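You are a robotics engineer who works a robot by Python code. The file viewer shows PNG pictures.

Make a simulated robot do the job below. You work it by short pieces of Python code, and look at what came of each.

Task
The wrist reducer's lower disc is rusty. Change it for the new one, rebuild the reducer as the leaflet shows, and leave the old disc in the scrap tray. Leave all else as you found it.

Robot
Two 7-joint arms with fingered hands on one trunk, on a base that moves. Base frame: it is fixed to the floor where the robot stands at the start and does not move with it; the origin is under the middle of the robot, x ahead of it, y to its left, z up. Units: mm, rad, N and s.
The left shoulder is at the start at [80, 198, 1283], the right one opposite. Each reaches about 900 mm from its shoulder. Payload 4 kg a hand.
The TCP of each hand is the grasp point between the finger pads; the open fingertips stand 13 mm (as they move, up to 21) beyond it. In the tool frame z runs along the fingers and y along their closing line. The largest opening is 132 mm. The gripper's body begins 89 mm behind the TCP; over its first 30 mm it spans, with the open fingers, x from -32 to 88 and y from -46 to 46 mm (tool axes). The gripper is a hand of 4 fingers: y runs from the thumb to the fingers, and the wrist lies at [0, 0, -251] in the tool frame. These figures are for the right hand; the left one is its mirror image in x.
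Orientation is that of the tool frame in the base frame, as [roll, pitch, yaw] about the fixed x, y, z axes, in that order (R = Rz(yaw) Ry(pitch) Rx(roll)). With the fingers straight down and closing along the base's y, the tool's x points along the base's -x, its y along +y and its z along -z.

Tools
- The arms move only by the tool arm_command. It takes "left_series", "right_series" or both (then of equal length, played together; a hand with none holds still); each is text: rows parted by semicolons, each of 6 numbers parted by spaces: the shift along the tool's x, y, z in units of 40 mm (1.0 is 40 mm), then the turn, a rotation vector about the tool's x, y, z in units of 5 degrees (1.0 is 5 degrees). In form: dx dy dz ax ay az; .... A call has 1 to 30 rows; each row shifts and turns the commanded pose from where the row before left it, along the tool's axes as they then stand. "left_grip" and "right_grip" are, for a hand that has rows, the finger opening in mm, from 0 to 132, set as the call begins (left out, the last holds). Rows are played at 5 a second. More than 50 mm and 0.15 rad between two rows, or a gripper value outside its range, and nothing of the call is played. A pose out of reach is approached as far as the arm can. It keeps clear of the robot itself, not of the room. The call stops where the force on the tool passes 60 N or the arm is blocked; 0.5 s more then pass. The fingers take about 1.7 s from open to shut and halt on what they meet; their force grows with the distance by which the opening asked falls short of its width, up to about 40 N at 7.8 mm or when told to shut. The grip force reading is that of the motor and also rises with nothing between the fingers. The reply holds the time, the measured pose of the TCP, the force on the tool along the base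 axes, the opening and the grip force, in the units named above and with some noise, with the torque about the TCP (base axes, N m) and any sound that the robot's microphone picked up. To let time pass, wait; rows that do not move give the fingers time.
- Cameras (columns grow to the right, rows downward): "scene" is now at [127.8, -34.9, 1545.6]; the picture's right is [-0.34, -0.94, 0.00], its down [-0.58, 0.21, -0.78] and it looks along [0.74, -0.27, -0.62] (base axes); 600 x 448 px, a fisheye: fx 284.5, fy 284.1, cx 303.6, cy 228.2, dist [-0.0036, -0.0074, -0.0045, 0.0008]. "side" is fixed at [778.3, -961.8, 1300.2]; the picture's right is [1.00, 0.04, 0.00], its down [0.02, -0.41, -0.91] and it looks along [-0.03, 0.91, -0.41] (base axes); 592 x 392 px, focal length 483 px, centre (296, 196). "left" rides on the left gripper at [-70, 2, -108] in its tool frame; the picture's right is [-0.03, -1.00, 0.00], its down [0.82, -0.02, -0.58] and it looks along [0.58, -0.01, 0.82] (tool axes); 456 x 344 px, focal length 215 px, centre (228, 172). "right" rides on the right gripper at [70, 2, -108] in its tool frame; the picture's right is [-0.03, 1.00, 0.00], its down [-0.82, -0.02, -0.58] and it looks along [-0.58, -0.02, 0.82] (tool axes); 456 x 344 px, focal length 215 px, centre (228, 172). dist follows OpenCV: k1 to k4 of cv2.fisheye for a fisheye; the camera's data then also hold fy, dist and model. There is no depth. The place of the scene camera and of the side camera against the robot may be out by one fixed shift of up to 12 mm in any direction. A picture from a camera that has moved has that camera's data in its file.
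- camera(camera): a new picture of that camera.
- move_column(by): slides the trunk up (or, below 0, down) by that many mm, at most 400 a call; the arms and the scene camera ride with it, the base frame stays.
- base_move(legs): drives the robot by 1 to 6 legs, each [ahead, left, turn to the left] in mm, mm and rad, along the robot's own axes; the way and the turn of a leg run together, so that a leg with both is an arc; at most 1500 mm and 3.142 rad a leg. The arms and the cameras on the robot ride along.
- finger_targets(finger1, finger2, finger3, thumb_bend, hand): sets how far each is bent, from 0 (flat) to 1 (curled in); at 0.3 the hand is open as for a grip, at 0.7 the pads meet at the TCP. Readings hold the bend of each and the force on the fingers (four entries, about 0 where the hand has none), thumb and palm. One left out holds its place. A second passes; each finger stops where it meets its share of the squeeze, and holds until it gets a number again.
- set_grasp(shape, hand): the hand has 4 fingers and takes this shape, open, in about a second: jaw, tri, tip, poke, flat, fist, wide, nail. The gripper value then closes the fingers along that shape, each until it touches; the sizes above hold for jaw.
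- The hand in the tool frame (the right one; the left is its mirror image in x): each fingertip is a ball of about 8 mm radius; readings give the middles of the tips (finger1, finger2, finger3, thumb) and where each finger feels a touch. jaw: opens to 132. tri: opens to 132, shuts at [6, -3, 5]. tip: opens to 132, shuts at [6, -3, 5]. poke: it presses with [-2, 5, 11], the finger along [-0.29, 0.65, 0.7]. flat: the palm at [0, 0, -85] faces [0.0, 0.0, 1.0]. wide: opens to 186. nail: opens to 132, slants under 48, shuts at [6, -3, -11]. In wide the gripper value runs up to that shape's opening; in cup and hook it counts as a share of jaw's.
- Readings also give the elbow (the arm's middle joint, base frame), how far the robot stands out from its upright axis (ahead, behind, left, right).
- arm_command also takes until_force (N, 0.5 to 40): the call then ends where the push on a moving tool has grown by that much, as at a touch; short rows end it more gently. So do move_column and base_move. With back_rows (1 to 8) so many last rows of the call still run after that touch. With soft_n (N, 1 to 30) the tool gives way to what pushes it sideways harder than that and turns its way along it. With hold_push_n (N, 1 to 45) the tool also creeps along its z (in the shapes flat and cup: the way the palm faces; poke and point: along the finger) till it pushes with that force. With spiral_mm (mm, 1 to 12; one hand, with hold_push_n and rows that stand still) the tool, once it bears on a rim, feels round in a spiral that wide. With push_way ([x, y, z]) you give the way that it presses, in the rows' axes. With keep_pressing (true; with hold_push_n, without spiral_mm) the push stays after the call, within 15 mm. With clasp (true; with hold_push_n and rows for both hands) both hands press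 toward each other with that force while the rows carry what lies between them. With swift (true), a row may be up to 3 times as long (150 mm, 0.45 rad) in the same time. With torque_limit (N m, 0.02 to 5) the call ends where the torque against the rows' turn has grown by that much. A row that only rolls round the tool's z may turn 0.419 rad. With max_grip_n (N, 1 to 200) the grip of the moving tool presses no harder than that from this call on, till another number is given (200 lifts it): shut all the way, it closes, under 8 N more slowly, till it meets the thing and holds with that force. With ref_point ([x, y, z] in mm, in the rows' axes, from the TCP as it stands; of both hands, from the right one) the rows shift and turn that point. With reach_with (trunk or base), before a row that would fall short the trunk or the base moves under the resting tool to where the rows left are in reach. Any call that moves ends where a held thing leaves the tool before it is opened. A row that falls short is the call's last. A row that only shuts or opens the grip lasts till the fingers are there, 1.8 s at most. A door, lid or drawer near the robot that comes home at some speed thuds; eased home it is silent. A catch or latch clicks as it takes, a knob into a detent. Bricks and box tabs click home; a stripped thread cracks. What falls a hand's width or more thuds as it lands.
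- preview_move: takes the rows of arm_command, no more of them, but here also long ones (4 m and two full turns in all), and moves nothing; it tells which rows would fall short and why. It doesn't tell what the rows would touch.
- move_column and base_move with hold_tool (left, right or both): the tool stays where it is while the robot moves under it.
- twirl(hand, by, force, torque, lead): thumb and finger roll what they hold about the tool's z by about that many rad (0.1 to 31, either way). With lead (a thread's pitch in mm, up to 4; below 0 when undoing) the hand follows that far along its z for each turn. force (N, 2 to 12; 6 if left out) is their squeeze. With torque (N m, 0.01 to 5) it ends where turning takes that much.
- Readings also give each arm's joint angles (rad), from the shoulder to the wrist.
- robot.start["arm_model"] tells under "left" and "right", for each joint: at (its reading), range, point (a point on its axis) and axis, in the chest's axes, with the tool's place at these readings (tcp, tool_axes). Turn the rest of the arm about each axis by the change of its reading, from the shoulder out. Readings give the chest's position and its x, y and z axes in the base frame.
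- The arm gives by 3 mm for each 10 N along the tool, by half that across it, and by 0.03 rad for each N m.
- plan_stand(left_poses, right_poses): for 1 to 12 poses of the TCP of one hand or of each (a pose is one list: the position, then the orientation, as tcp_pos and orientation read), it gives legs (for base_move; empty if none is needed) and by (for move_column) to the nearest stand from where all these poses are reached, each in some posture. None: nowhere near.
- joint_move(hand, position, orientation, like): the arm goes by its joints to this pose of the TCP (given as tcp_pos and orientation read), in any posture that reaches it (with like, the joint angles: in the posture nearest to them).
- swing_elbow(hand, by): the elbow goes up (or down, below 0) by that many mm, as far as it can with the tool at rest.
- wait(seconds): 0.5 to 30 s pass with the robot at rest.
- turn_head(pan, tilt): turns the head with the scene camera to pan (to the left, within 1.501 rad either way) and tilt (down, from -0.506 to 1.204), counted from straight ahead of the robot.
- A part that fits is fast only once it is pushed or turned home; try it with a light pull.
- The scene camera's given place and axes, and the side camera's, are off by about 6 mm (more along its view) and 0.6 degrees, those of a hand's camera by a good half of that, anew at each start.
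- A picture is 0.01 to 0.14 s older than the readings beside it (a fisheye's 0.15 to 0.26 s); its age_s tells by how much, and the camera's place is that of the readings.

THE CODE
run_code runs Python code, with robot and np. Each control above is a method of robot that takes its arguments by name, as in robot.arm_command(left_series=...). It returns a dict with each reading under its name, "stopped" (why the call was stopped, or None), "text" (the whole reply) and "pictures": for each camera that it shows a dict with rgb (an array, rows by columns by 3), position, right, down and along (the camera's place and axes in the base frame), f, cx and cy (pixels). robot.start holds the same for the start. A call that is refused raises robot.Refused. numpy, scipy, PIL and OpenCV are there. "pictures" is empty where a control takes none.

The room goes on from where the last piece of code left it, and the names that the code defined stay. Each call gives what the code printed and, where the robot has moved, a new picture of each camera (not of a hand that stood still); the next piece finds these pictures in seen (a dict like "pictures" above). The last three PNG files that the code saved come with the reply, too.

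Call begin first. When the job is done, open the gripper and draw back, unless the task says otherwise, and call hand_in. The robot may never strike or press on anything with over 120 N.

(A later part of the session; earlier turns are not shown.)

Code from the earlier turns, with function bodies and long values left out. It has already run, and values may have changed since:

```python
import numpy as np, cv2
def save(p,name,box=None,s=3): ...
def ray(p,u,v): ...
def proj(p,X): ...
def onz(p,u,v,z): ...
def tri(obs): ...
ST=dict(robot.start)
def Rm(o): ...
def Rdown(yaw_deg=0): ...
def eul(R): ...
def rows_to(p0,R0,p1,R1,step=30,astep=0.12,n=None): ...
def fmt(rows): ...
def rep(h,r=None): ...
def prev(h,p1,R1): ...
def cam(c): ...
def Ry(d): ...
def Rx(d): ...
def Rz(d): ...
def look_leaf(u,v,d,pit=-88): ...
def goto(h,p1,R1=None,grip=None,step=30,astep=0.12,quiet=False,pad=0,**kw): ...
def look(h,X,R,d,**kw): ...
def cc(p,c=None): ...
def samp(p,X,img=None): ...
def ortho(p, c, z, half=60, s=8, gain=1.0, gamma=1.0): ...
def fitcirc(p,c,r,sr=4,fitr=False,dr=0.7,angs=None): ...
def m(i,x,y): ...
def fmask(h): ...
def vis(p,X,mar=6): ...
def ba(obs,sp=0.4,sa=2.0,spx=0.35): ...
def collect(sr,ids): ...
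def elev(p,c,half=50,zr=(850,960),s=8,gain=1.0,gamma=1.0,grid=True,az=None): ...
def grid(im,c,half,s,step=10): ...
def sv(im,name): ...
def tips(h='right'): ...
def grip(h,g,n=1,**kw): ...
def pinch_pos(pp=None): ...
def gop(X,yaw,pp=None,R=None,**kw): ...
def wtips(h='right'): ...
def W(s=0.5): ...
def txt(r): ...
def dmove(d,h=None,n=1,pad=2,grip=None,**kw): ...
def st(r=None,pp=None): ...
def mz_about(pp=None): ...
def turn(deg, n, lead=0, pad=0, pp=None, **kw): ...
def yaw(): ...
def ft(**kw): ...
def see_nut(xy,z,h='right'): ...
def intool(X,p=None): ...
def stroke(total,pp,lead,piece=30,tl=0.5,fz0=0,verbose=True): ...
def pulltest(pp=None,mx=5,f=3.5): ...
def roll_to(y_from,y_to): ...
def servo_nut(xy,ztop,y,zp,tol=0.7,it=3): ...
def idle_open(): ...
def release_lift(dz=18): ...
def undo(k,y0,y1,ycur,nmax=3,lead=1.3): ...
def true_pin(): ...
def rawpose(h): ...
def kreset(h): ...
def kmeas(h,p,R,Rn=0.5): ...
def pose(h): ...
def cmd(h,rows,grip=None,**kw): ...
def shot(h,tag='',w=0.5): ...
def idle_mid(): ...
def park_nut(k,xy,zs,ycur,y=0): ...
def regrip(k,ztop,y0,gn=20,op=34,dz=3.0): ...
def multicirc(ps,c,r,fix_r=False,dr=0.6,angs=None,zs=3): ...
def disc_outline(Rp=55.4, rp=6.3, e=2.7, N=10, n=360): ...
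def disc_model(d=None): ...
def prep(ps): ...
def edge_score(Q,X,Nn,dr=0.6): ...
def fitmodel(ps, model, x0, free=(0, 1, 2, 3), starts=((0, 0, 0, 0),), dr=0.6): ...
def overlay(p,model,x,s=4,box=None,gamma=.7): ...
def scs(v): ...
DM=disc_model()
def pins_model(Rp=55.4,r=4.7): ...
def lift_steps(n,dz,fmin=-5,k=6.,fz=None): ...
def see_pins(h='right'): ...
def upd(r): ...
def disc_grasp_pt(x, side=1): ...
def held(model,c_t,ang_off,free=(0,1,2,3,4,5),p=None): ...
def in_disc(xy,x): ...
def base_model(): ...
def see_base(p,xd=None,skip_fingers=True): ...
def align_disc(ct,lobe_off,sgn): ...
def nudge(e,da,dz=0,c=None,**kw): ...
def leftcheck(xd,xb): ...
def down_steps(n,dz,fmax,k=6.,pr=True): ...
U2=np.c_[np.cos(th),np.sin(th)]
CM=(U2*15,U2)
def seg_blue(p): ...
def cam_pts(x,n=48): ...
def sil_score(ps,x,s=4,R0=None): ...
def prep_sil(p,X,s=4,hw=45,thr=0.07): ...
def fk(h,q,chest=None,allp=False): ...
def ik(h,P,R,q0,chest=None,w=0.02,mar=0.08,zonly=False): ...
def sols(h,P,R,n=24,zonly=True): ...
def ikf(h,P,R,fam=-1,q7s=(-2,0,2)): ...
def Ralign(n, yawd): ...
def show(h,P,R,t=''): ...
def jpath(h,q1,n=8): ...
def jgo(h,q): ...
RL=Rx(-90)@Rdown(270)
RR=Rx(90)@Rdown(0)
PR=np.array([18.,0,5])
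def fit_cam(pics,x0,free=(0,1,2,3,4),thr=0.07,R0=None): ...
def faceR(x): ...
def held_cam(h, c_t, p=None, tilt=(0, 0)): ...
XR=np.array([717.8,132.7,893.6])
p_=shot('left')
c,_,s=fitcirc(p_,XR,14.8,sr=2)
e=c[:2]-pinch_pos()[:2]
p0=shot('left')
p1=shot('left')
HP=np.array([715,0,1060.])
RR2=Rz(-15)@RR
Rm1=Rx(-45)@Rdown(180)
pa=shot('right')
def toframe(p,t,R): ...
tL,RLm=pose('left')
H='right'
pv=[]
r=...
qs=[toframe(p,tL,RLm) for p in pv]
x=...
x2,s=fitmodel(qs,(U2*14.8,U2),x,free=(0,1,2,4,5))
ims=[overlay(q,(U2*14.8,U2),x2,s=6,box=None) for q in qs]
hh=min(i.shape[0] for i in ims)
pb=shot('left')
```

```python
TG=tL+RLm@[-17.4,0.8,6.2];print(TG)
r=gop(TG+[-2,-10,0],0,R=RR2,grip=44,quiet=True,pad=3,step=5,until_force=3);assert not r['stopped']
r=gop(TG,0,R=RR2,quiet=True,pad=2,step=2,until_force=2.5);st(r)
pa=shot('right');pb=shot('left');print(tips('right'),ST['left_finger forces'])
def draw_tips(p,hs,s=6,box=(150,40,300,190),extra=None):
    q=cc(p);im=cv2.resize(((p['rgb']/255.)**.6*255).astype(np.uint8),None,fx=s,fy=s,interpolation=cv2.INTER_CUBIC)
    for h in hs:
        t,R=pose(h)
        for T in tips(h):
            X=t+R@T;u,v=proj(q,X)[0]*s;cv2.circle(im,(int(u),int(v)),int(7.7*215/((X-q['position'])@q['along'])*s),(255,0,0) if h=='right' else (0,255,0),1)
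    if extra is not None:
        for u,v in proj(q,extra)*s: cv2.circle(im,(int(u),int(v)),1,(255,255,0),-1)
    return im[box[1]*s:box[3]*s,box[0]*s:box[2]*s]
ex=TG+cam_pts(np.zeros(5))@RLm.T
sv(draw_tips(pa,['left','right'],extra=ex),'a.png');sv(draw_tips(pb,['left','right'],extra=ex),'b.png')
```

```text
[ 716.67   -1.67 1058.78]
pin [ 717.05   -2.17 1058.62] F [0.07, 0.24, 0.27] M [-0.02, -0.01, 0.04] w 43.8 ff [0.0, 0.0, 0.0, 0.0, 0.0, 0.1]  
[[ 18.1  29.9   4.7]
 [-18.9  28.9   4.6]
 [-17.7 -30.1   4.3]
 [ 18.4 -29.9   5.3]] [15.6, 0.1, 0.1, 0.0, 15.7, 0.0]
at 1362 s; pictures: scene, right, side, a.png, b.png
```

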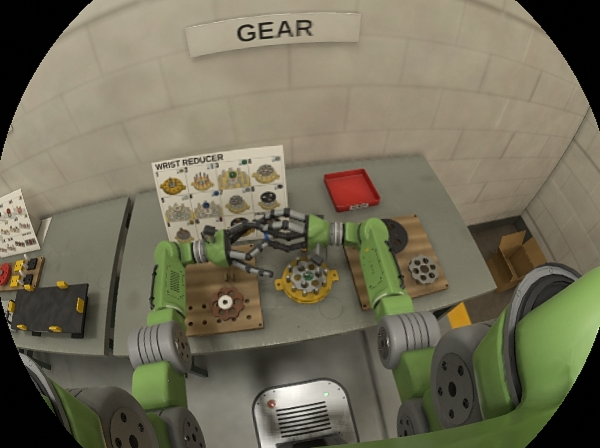

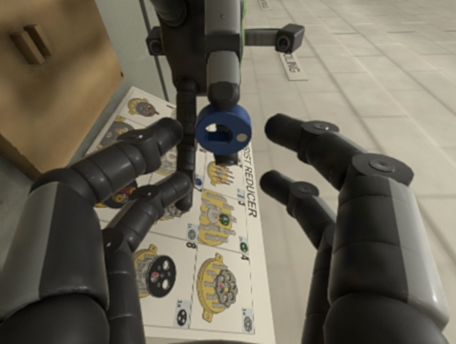

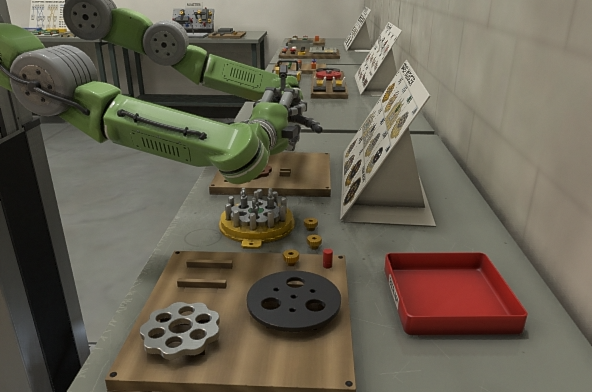

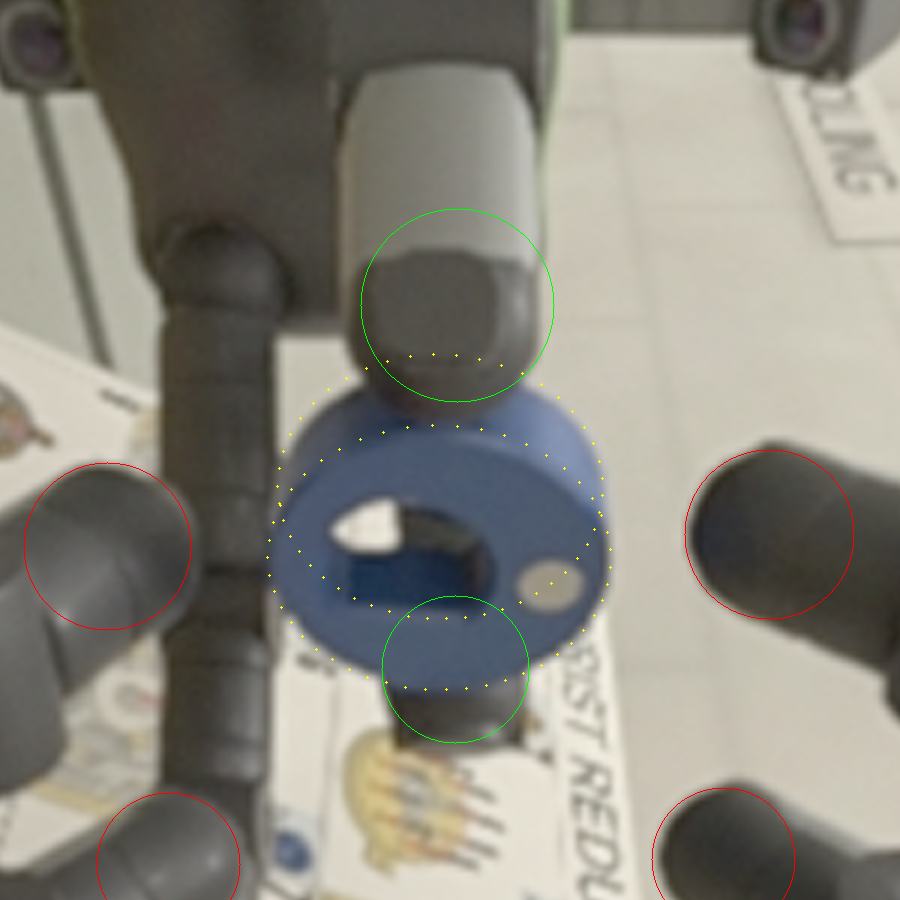

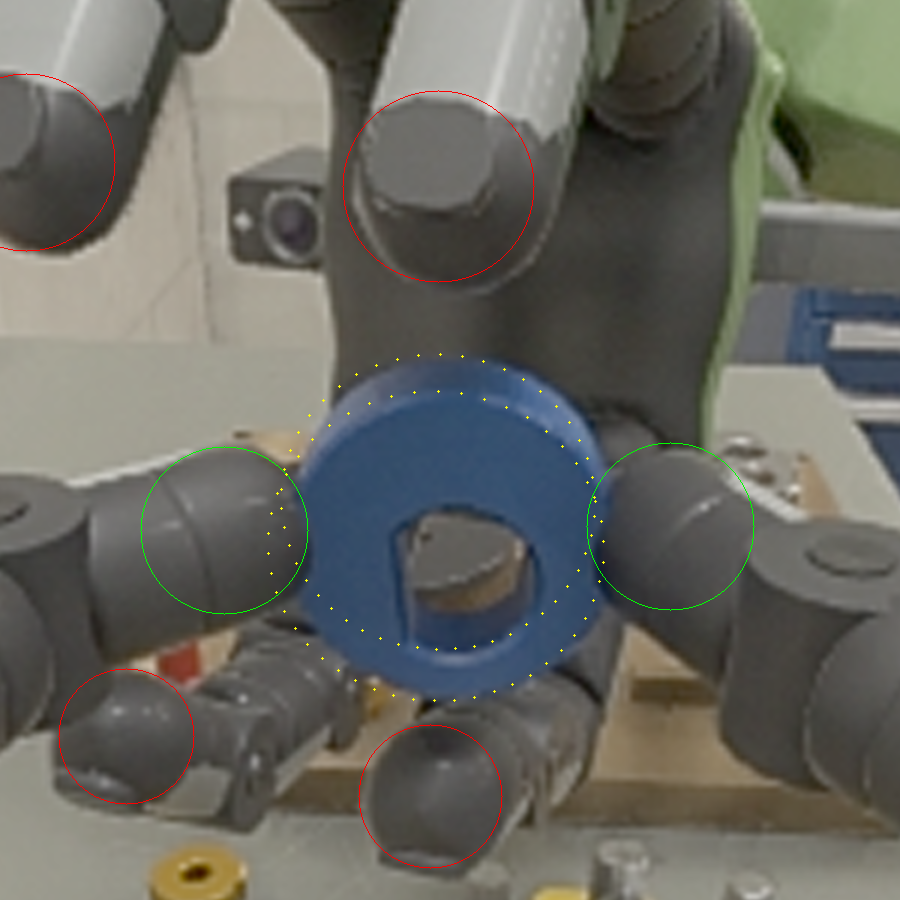

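```python
r=dmove([-0.8,0.6,0]);st(r)
r=grip(H,33,n=4,max_grip_n=16);st(r)
r=grip(H,21,n=8,max_grip_n=16);st(r)
print(tips('right'),ST['left_finger forces'],ST['left_ft_force'],[l for l in r['text'].split('\n') if 'touch' in l])
pa=shot('right');pb=shot('left')
sv(draw_tips(pa,['left','right'],extra=ex),'a.png');sv(draw_tips(pb,['left','right'],extra=ex),'b.png')
```

```text
pin [ 716.78   -1.73 1058.15] F [-0.07, -0.1, 0.2] M [0.02, 0.05, -0.01] w 43.8 ff [0.0, 0.1, 0.0, 0.1, 0.0, 0.0]  
pin [ 716.78   -1.73 1058.15] F [0.06, 0.13, 0.26] M [-0.01, -0.01, -0.03] w 33.3 ff [0.0, 0.0, 0.0, 0.0, 0.0, 0.0]  
pin [ 716.78   -1.73 1058.15] F [0.21, 0.3, 0.66] M [0.03, 0.02, 0.01] w 21.4 ff [10.3, 0.0, 0.0, 0.1, 9.3, 0.0]  
[[ 17.9  20.6   6.7]
 [-17.5   7.7   0.5]
 [-18.1  -6.3   0.9]
 [ 18.  -20.7   6.1]] [15.6, 0.0, 0.1, 0.0, 15.8, 0.0] [-0.4, -1.2, -0.9] ['left_touch: [[-18.2, 15.4, 3.8], -, -, [-17.9, -15.2, 3.9]]', 'right_touch: [[18.4, 14.8, 6.2], -, -, [18.4, -14.9, 4.8]]']
at 1368 s; pictures: scene, right, side, a.png, b.png
```

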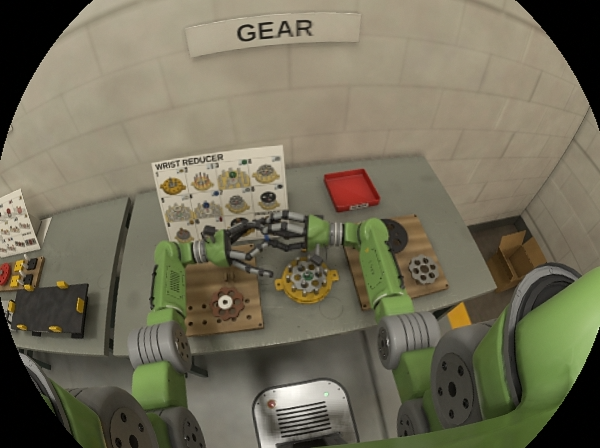

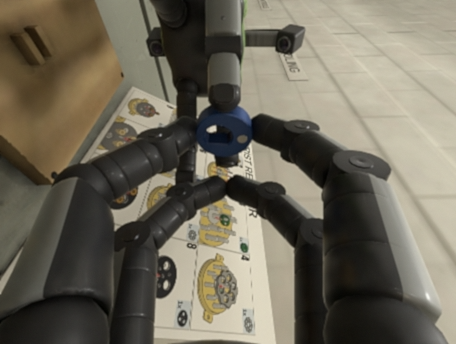

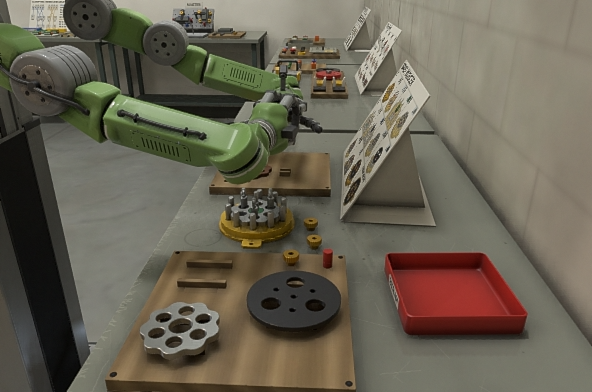

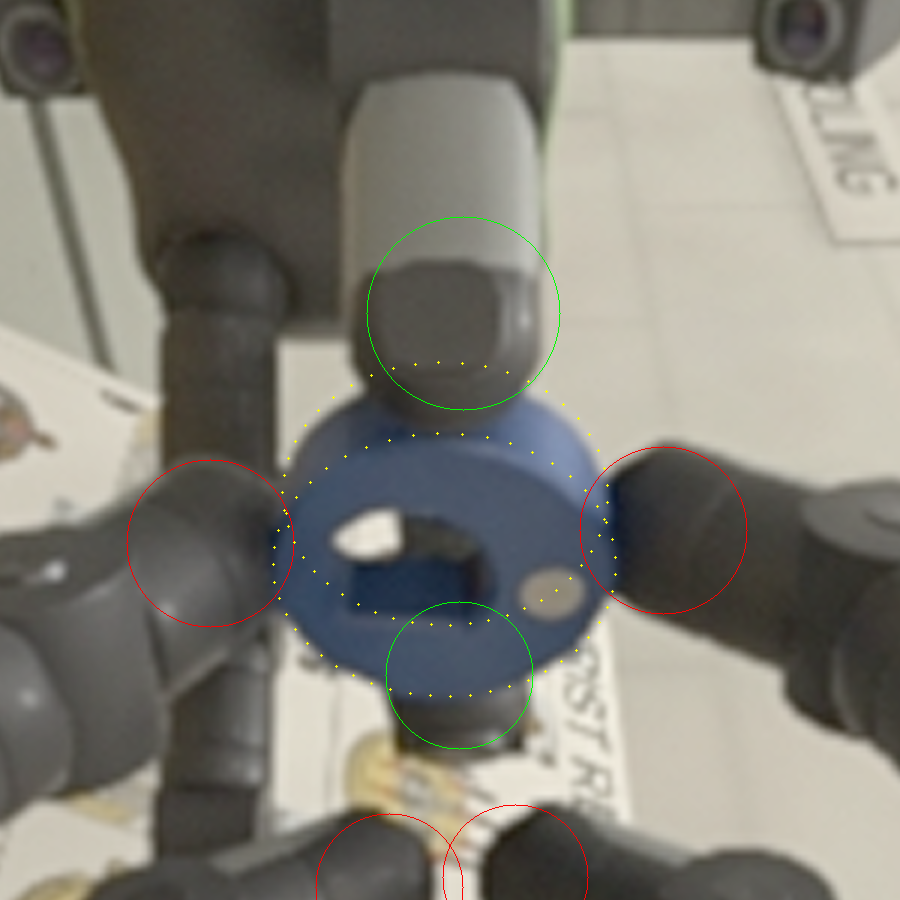

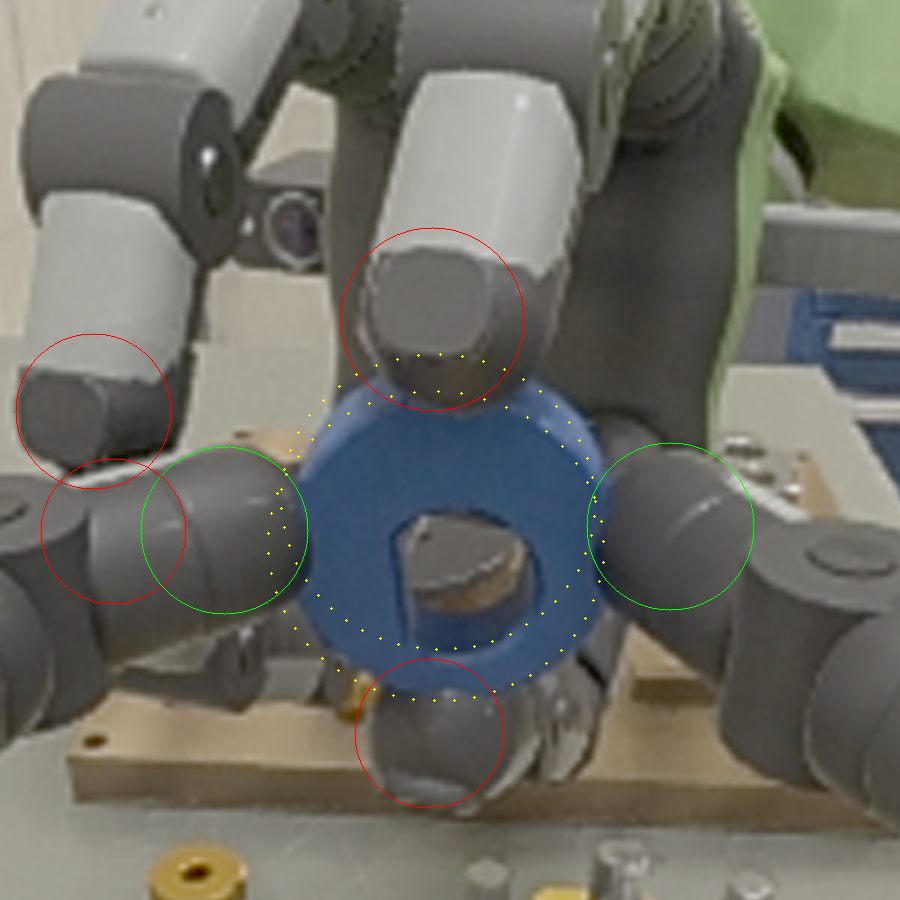

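```python
r=grip(H,0,n=6,max_grip_n=18);st(r)
print(tips('right'),ST['left_finger forces'],ST['left_ft_force'],[l for l in r['text'].split('\n') if 'touch' in l])
assert min(ST['right_finger forces'][0],ST['right_finger forces'][4])>12
r=upd(robot.finger_targets(hand='left',finger1=0.58,thumb_bend=0.575));r=W();st(r);print(tips('left'),ST['left_finger forces'],[l for l in r['text'].split('\n') if 'touch' in l])
pa=shot('right');pb=shot('left')
sv(draw_tips(pa,[]),'a.png');sv(draw_tips(pb,[]),'b.png')
```

```text
pin [ 716.8    -1.72 1058.05] F [0.4, 0.37, 0.59] M [0.0, 0.03, -0.02] w 20.3 ff [18.4, 0.0, 0.1, 0.0, 18.2, 0.1]  
[[ 17.7  19.5   6.1]
 [-17.9   6.7   1.2]
 [-18.5  -5.2   0.2]
 [ 18.2 -19.9   5. ]] [15.6, 0.0, 0.1, 0.0, 15.7, 0.0] [0.8, -1.0, -0.4] ['left_touch: [[-18.2, 15.8, 3.9], -, -, [-17.4, -15.3, 3.9]]', 'right_touch: [[18.5, 16.6, 6.5], -, -, [18.1, -13.8, 4.9]]']
pin [ 716.8    -1.72 1058.05] F [0.45, -1.56, -0.26] M [-0.07, 0.01, -0.05] w 19.9 ff [18.3, 0.0, 0.1, 0.1, 18.7, 0.1]  
[[-18.7  27.7   4.9]
 [ 17.8  84.6   0. ]
 [ 17.7 -84.4   0.8]
 [-19.2 -27.9   5.5]] [0.0, 0.2, 0.0, 0.1, 0.0, 0.0] ['left_touch: [[-20.2, 31.8, 11.1], -, -, -]', 'right_touch: [[17.4, 14.9, 5.9], -, -, [17.8, -14.8, 5.2]]']
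at 1372 s; pictures: scene, left, side, a.png, b.png
```

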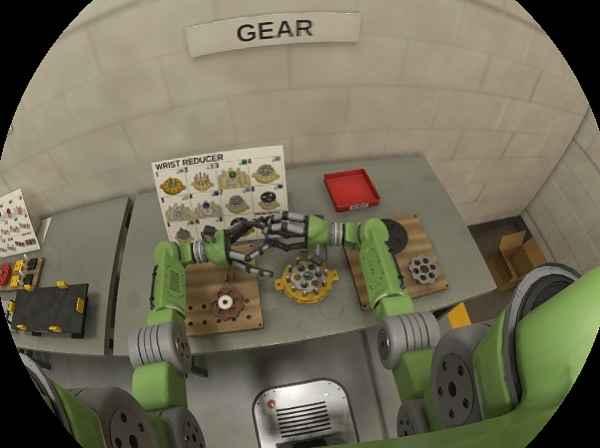

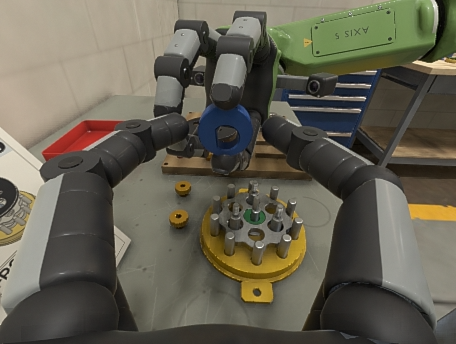

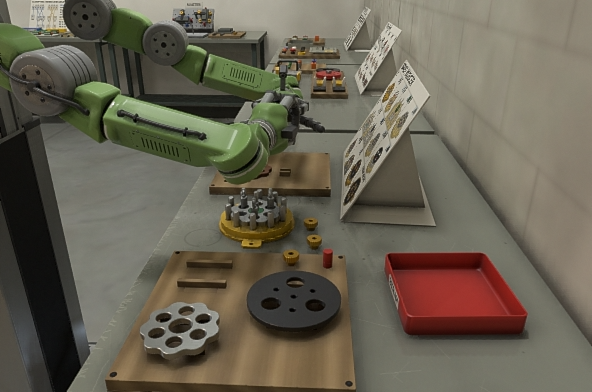

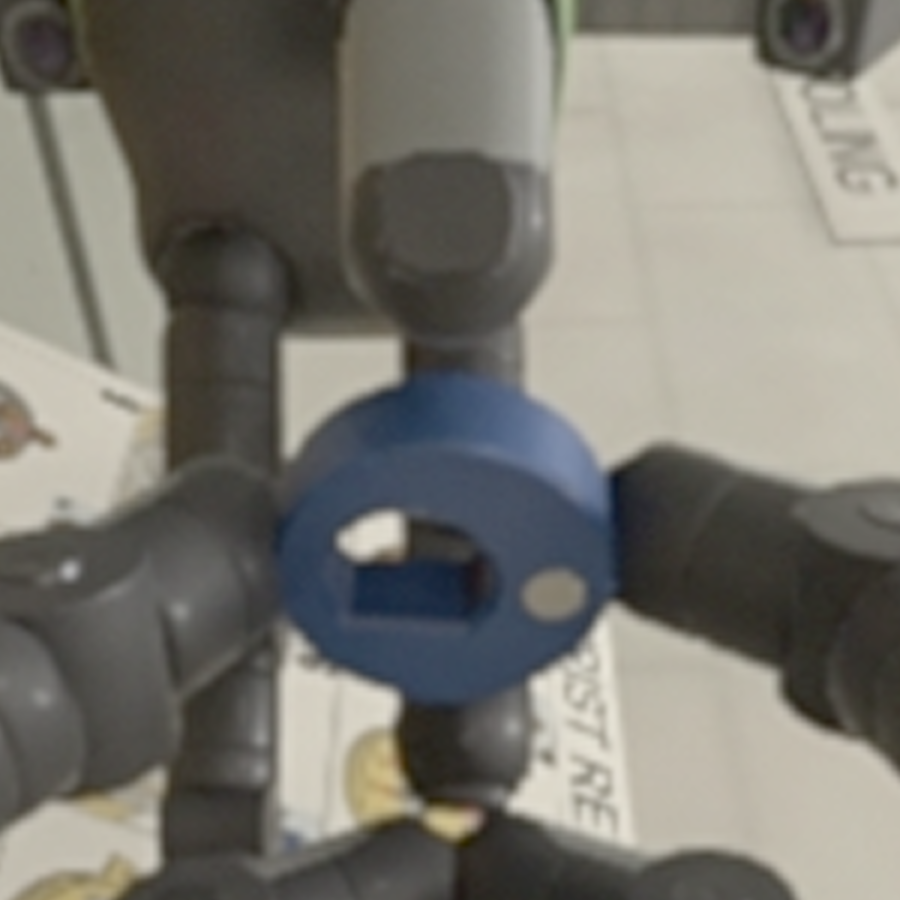

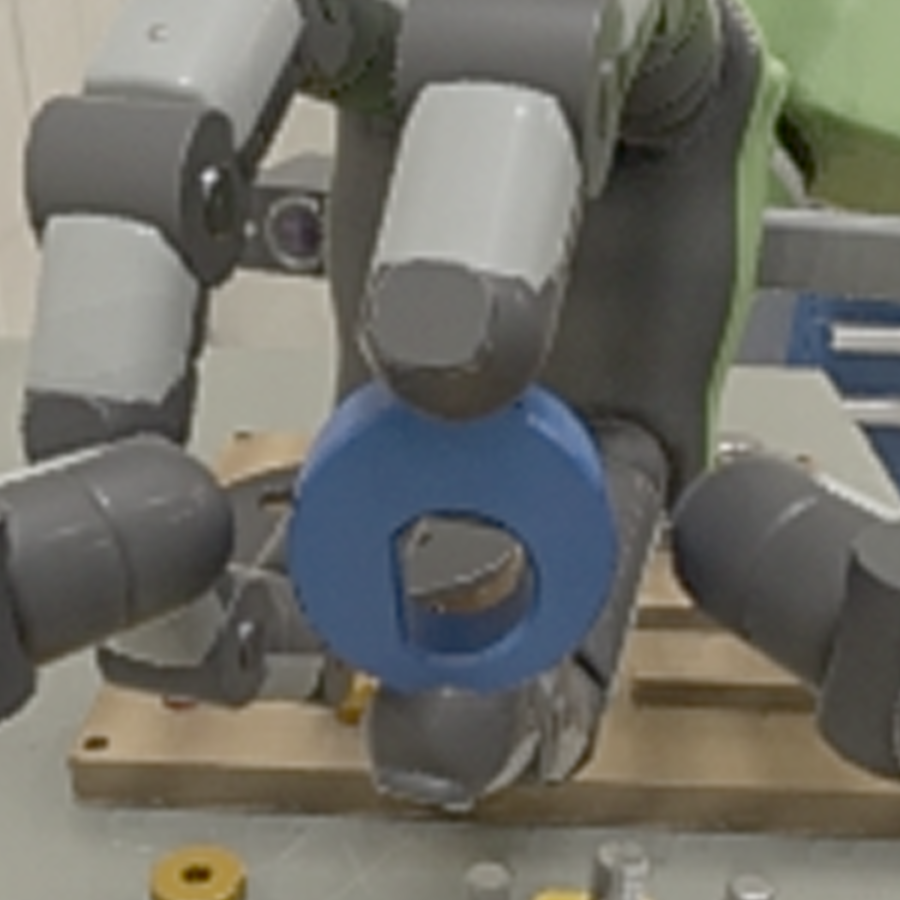

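```python
r=dmove([0,12,0],h='left',n=4,pad=0);r=dmove([0,90,0],h='left',n=5,pad=0);st()
pb=shot('left');save(pb,'a.png',(128,0,328,180),4)
r=goto('left',[730,200,1040],Rx(-45)@Rdown(210),grip=60,quiet=True,astep=.09);assert not r['stopped']
r=goto('left',[700,400,1000],Rdown(180),quiet=True,astep=.09);assert not r['stopped']
print(ST['left_joint angles']);st()
Rrel=RR.T@Rz(-15)@RR
Rpl=Rdown(12)@Rrel;print(Rpl.round(2))
r=gop([730,20,1020],0,R=Rx(45)@Rdown(0)@Rrel,quiet=True,step=15,astep=.07);assert not r['stopped'];st()
r=gop([715,100,950],0,R=Rpl,quiet=True,step=15,astep=.07);assert not r['stopped'];st()
r=gop([700,133,915],0,R=Rpl,quiet=True,step=15,pad=2);assert not r['stopped'];st()
pa=shot('right');sv(grid(ortho(pa,[719.3,133.3],883.5,half=40,s=10,gamma=.7),0,40,10),'b.png')
print(ST['right_joint angles'])
```

```text
pin [ 716.82   -1.77 1057.94] F [1.0, 0.7, -1.2] M [0.02, 0.0, 0.03] w 19.9 ff [18.4, 0.1, 0.0, 0.0, 18.8, 0.0]  
[0.449, 0.042, 0.909, 0.969, 0.974, -2.487, -1.045]
pin [ 716.82   -1.77 1057.94] F [0.0, 0.3, 0.9] M [-0.01, -0.01, 0.01] w 19.5 ff [18.1, 0.0, 0.1, 0.1, 18.5, 0.1]  
[[-0.94 -0.21  0.25]
 [-0.2   0.98  0.05]
 [-0.26  0.   -0.97]]
pin [ 729.27   20.73 1020.19] F [-0.7, 0.2, -0.3] M [0.0, 0.02, 0.0] w 19.6 ff [18.3, 0.0, 0.0, 0.1, 18.6, 0.1]  
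pin [714.3  100.37 948.95] F [0.2, -0.1, -0.2] M [0.02, 0.03, 0.02] w 19.6 ff [18.5, 0.1, 0.0, 0.0, 18.4, 0.0]  
pin [700.4  131.72 914.78] F [-0.5, 0.3, 0.2] M [0.04, 0.01, 0.01] w 19.6 ff [18.5, 0.0, 0.0, 0.0, 18.5, 0.0]  
[-0.707, 0.079, 1.119, 0.354, 0.34, -1.573, -0.592]
at 1390 s; pictures: scene, right, left, side, a.png, b.png
```

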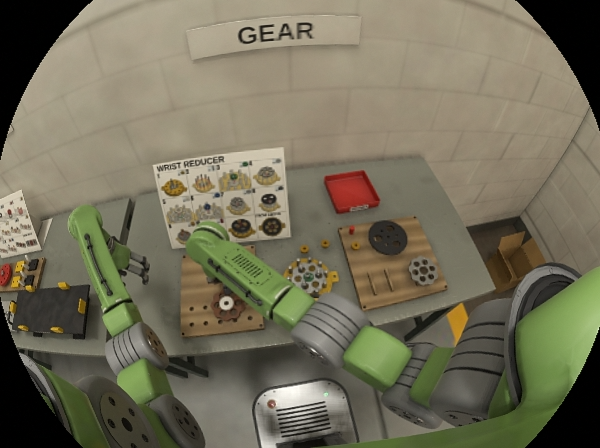

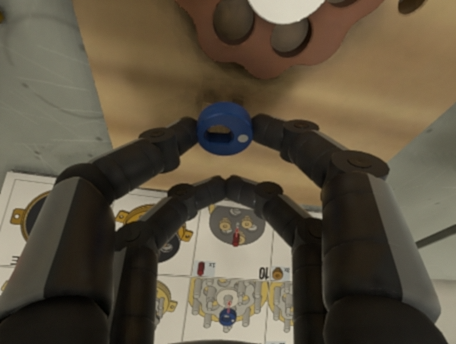

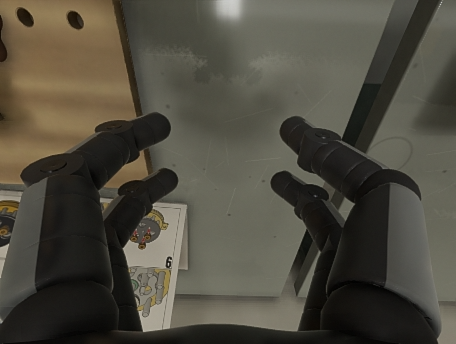

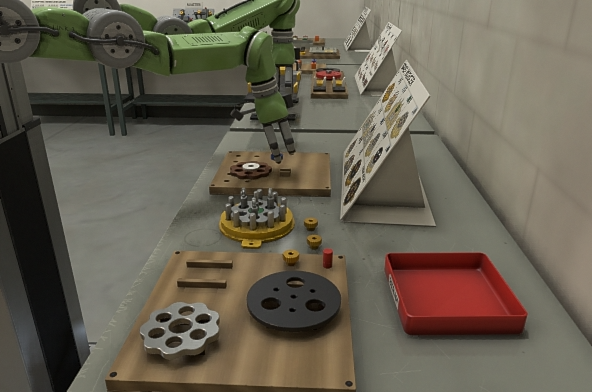

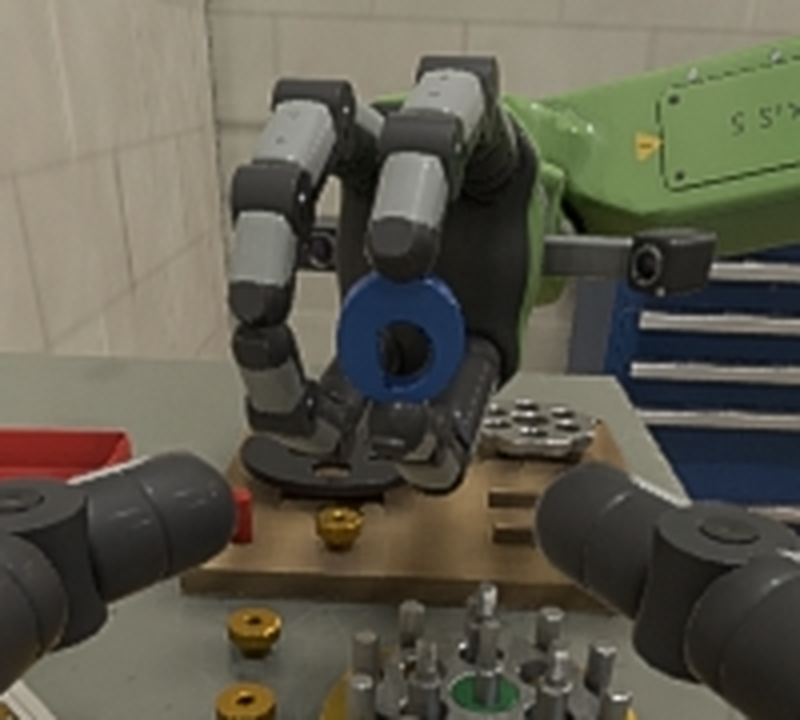

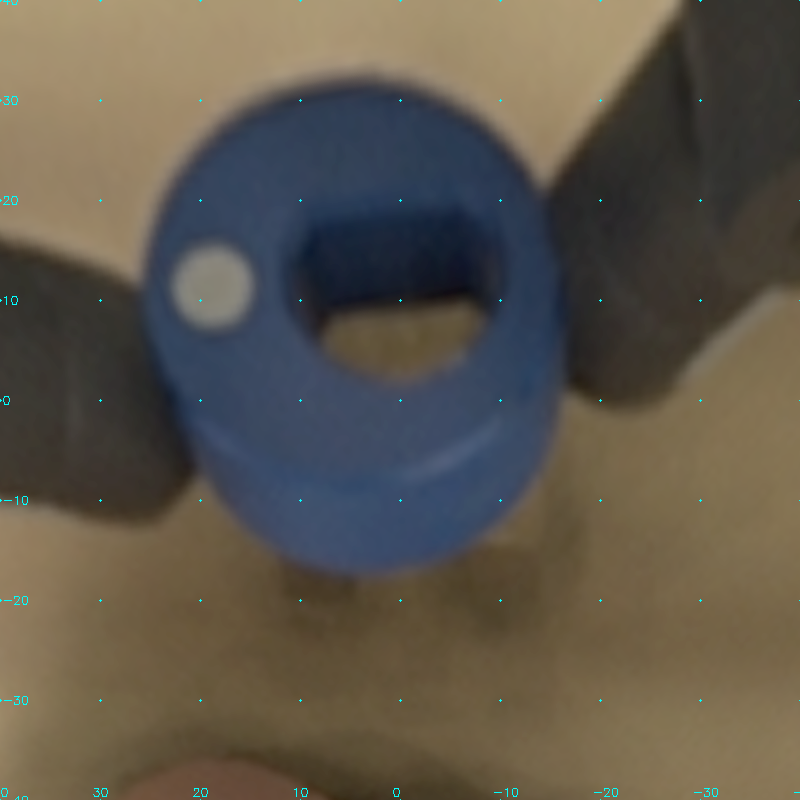

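```python
Rpl=Rdown(-9)@Rrel
r=gop([762,130,912],0,R=Rpl,quiet=True,step=15,pad=2);assert not r['stopped'];st()
pa=shot('right');sv(grid(ortho(pa,[719.3,133.3],883.5,half=30,s=12,gamma=.7),0,30,12),'b.png')
x,s,q,p_=held_cam('right',[18,0,-0.5],p=pa,tilt=(0,-15));print(x,s);x,s,q,p_=held_cam('right',[18,0,-0.5],p=pa,tilt=(0,15));print(x,s)
n_t=Rx(x[4])@Ry(x[5])@[0,0,1];print(pa['R']@n_t, Rrel.T@[0,0,1])
sv(overlay(q,CM,x,s=8),'a.png')
```

```text
pin [761.13 130.34 913.22] F [-0.3, -0.3, 0.3] M [0.01, -0.02, -0.01] w 19.6 ff [18.6, 0.0, 0.0, 0.1, 18.5, 0.0]  
[19.64  1.09  0.54  0.   -0.31 -1.48] 1.8
[16.    1.    2.1   0.    0.46 14.56] 1.56
[ 0.   -0.01 -1.  ] [ 0.26 -0.    0.97]
at 1392 s; pictures: scene, right, side, b.png, a.png
```

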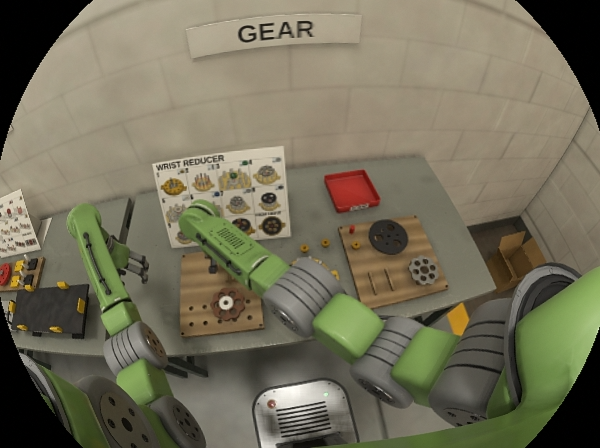

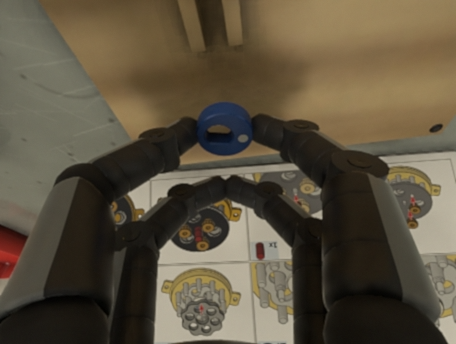

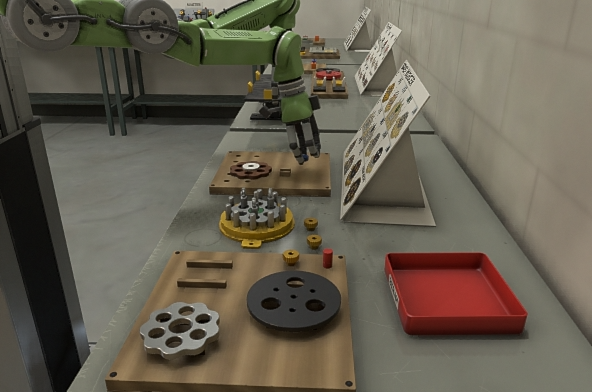

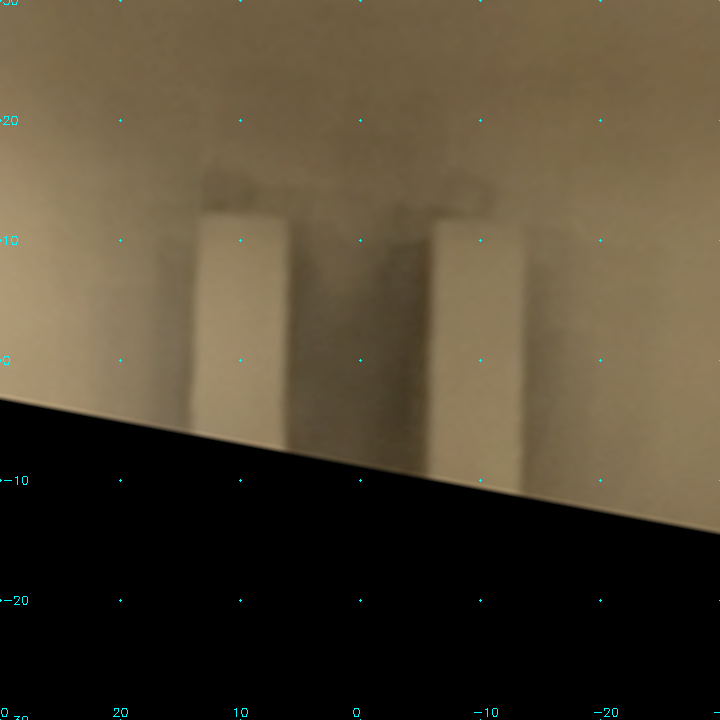

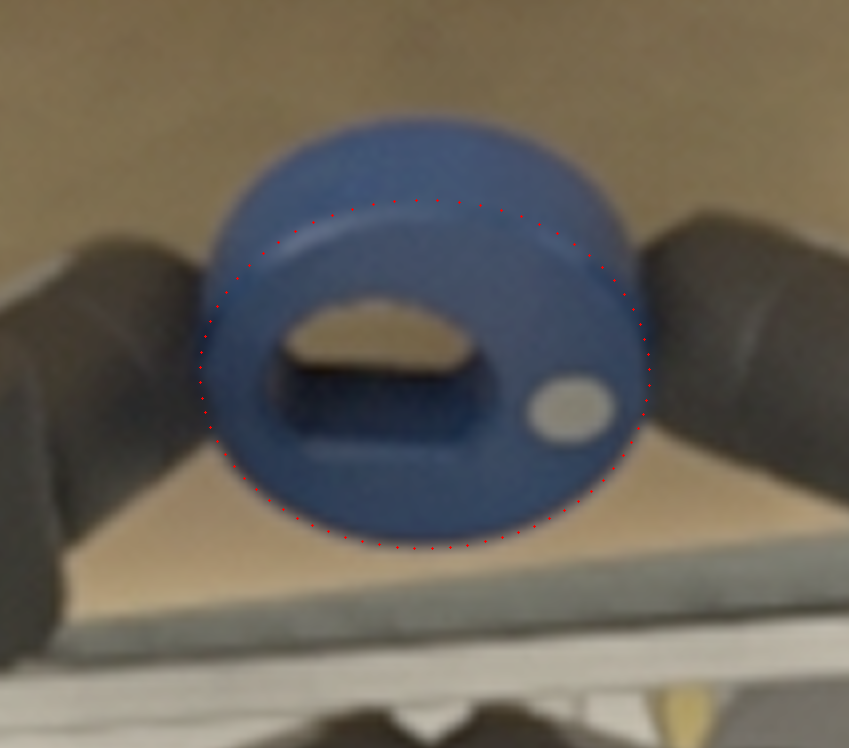

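```python
r=gop([718.6,133.0,905],0,R=Rpl,quiet=True,step=10,pad=1);assert not r['stopped']
r=gop([718.6,133.0,893],0,R=Rpl,quiet=True,step=3,pad=2,until_force=3);st(r)
r=down_steps(10,0.9,1.3)
pa=shot('right');save(pa,'a.png',(148,50,308,190),6);print([l for l in r['text'].split('\n') if 'touch' in l])
```

```text
pin [718.69 132.81 893.57] F [0.32, 0.18, 0.17] M [-0.04, -0.02, 0.02] w 19.6 ff [18.5, 0.1, 0.0, 0.0, 18.4, 0.1]  
pin [718.82 132.69 892.74] F [-0.32, -0.47, 0.27] M [0.0, -0.03, 0.02] w 19.6 ff [18.5, 0.1, 0.0, 0.0, 18.5, 0.0]  
pin [719.33 132.83 891.77] F [0.47, -0.32, -0.03] M [0.01, -0.02, 0.02] w 19.6 ff [18.4, 0.0, 0.0, 0.0, 18.5, 0.1]  
pin [719.4  132.97 891.15] F [-0.5, 0.32, -0.05] M [-0.04, -0.01, 0.01] w 19.6 ff [18.5, 0.0, 0.0, 0.0, 18.6, 0.0]  
pin [719.41 132.98 890.14] F [0.17, 0.06, 0.41] M [-0.02, -0.02, -0.01] w 19.6 ff [18.5, 0.0, 0.0, 0.0, 18.5, 0.0]  
pin [719.48 133.04 889.12] F [0.54, 0.29, -0.13] M [0.0, 0.0, -0.02] w 19.6 ff [18.4, 0.0, 0.1, 0.1, 18.5, 0.0]  
pin [719.48 133.04 888.22] F [-0.17, -0.14, 0.03] M [-0.01, 0.02, -0.01] w 19.6 ff [18.4, 0.0, 0.1, 0.1, 18.5, 0.1]  
pin [719.52 133.26 887.27] F [-0.32, 0.5, -0.14] M [-0.01, -0.01, -0.01] w 19.6 ff [18.5, 0.0, 0.0, 0.1, 18.5, 0.1]  
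pin [719.39 133.29 886.45] F [-0.1, 0.2, 0.51] M [0.01, -0.01, 0.01] w 19.6 ff [18.6, 0.0, 0.1, 0.0, 18.4, 0.0]  
pin [719.39 133.29 885.55] F [0.2, 0.45, 1.29] M [0.03, 0.02, -0.01] w 19.6 ff [19.2, 0.0, 0.0, 0.0, 18.8, 0.1]  
pin [719.44 133.32 884.89] F [-0.05, -0.29, 3.61] M [0.05, 0.07, 0.0] w 19.6 ff [18.6, 0.0, 0.1, 0.1, 19.5, 0.1]  
['right_touch: [[17.4, 16.0, 5.4], -, -, [18.5, -13.4, 4.7]]']
at 1403 s; pictures: scene, right, side, a.png
```

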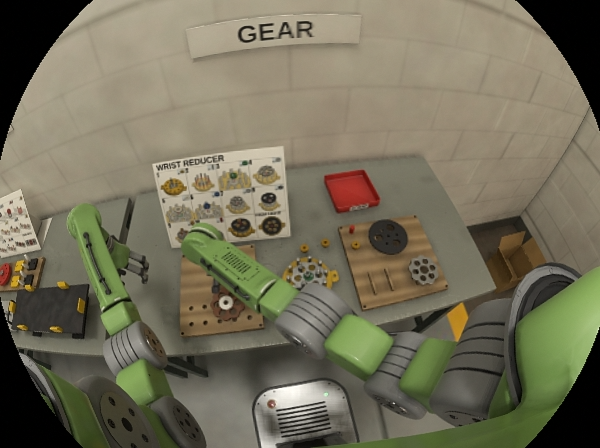

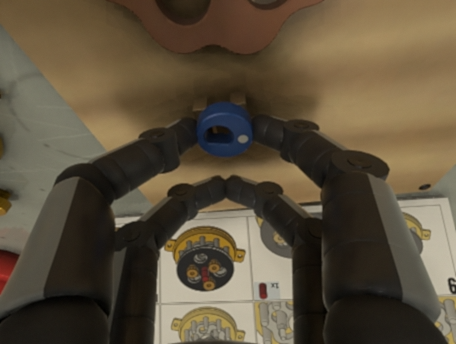

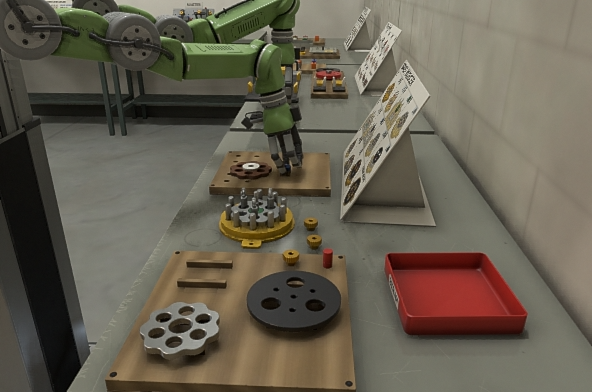

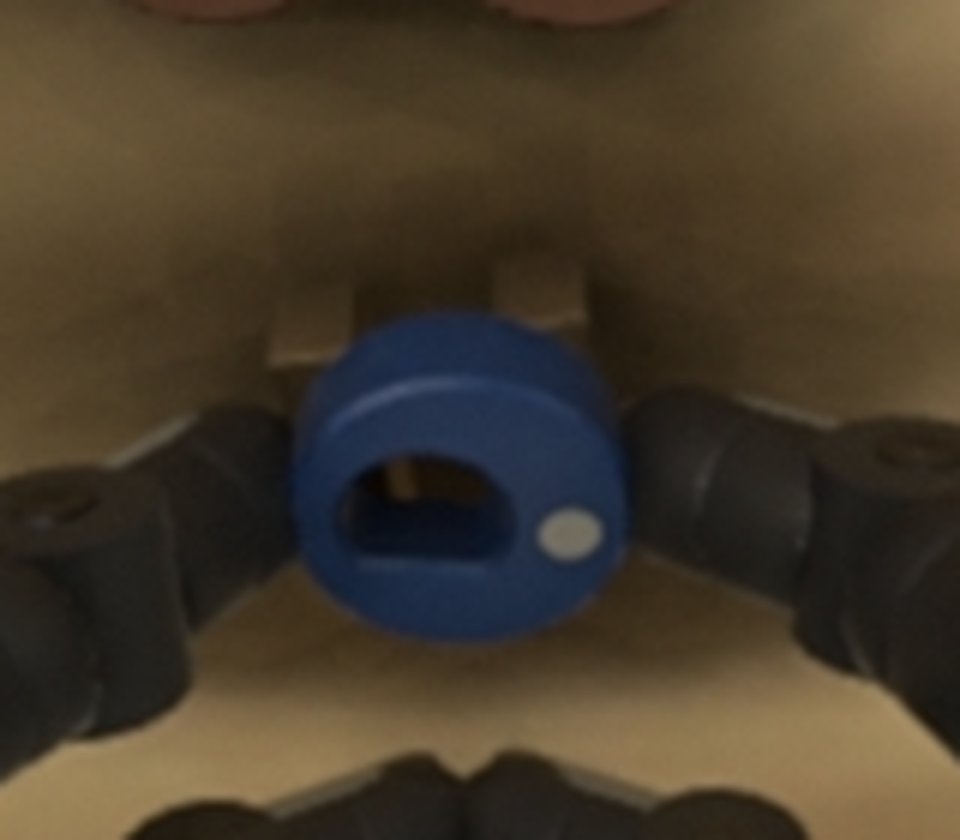

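```python
r=dmove([0,0,0.6]);st(r)
r=grip(H,44,n=8);st(r)
r=dmove([0,0,24],n=4,pad=0)
pv=[shot('right')]
for P_,y in (([750,133,912],0),([690,133,912],0),([700,133,910],40)):
    gop(P_,y,quiet=True,pad=1,grip=70);pv.append(shot('right'))
xcam,s=multicirc(pv,[719.3,133.3,893],14.8);print(xcam,s)
sv(np.hstack([grid(ortho(p,xcam[:2],xcam[2],half=25,s=7,gamma=.6),0,25,7) for p in pv]),'b.png')
pw=[]
for P_,y in (([665,148,915],0),([615,148,915],0),([634,148,912],0)):
    gop(P_,y,quiet=True,pad=1,grip=90);pw.append(shot('right'))
xw,s=multicirc(pw,[634,149,886],21);print('washer',xw,s)
print('hole',multicirc(pw,xw[:3],7.3))
xo,s=fitmodel(pw,DM,[633.3,146.4,882,89]);print('disc',xo,s)
sv(grid(ortho(pw[-1],xw[:2],xo[2],half=60,s=7,gamma=.6),0,60,7),'a.png')
```

```text
pin [719.26 133.26 885.57] F [0.06, -1.04, 3.12] M [0.04, 0.04, 0.0] w 19.6 ff [18.7, 0.1, 0.0, 0.0, 19.3, 0.1]  
pin [718.62 132.98 886.02] F [0.09, -0.01, 0.54] M [0.01, -0.01, 0.02] w 43.9 ff [0.0, 0.1, 0.0, 0.0, 0.1, 0.0]  
[718.37 134.25 892.89  15.12] 1.29
washer [635.03 148.86 885.47  21.24] 2.65
hole (array([634.62, 148.93, 886.05,   6.93]), np.float64(2.6))
disc [633.68 146.07 881.23  88.58   0.     0.  ] 1.09
at 1419 s; pictures: scene, right, side, b.png, a.png
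```

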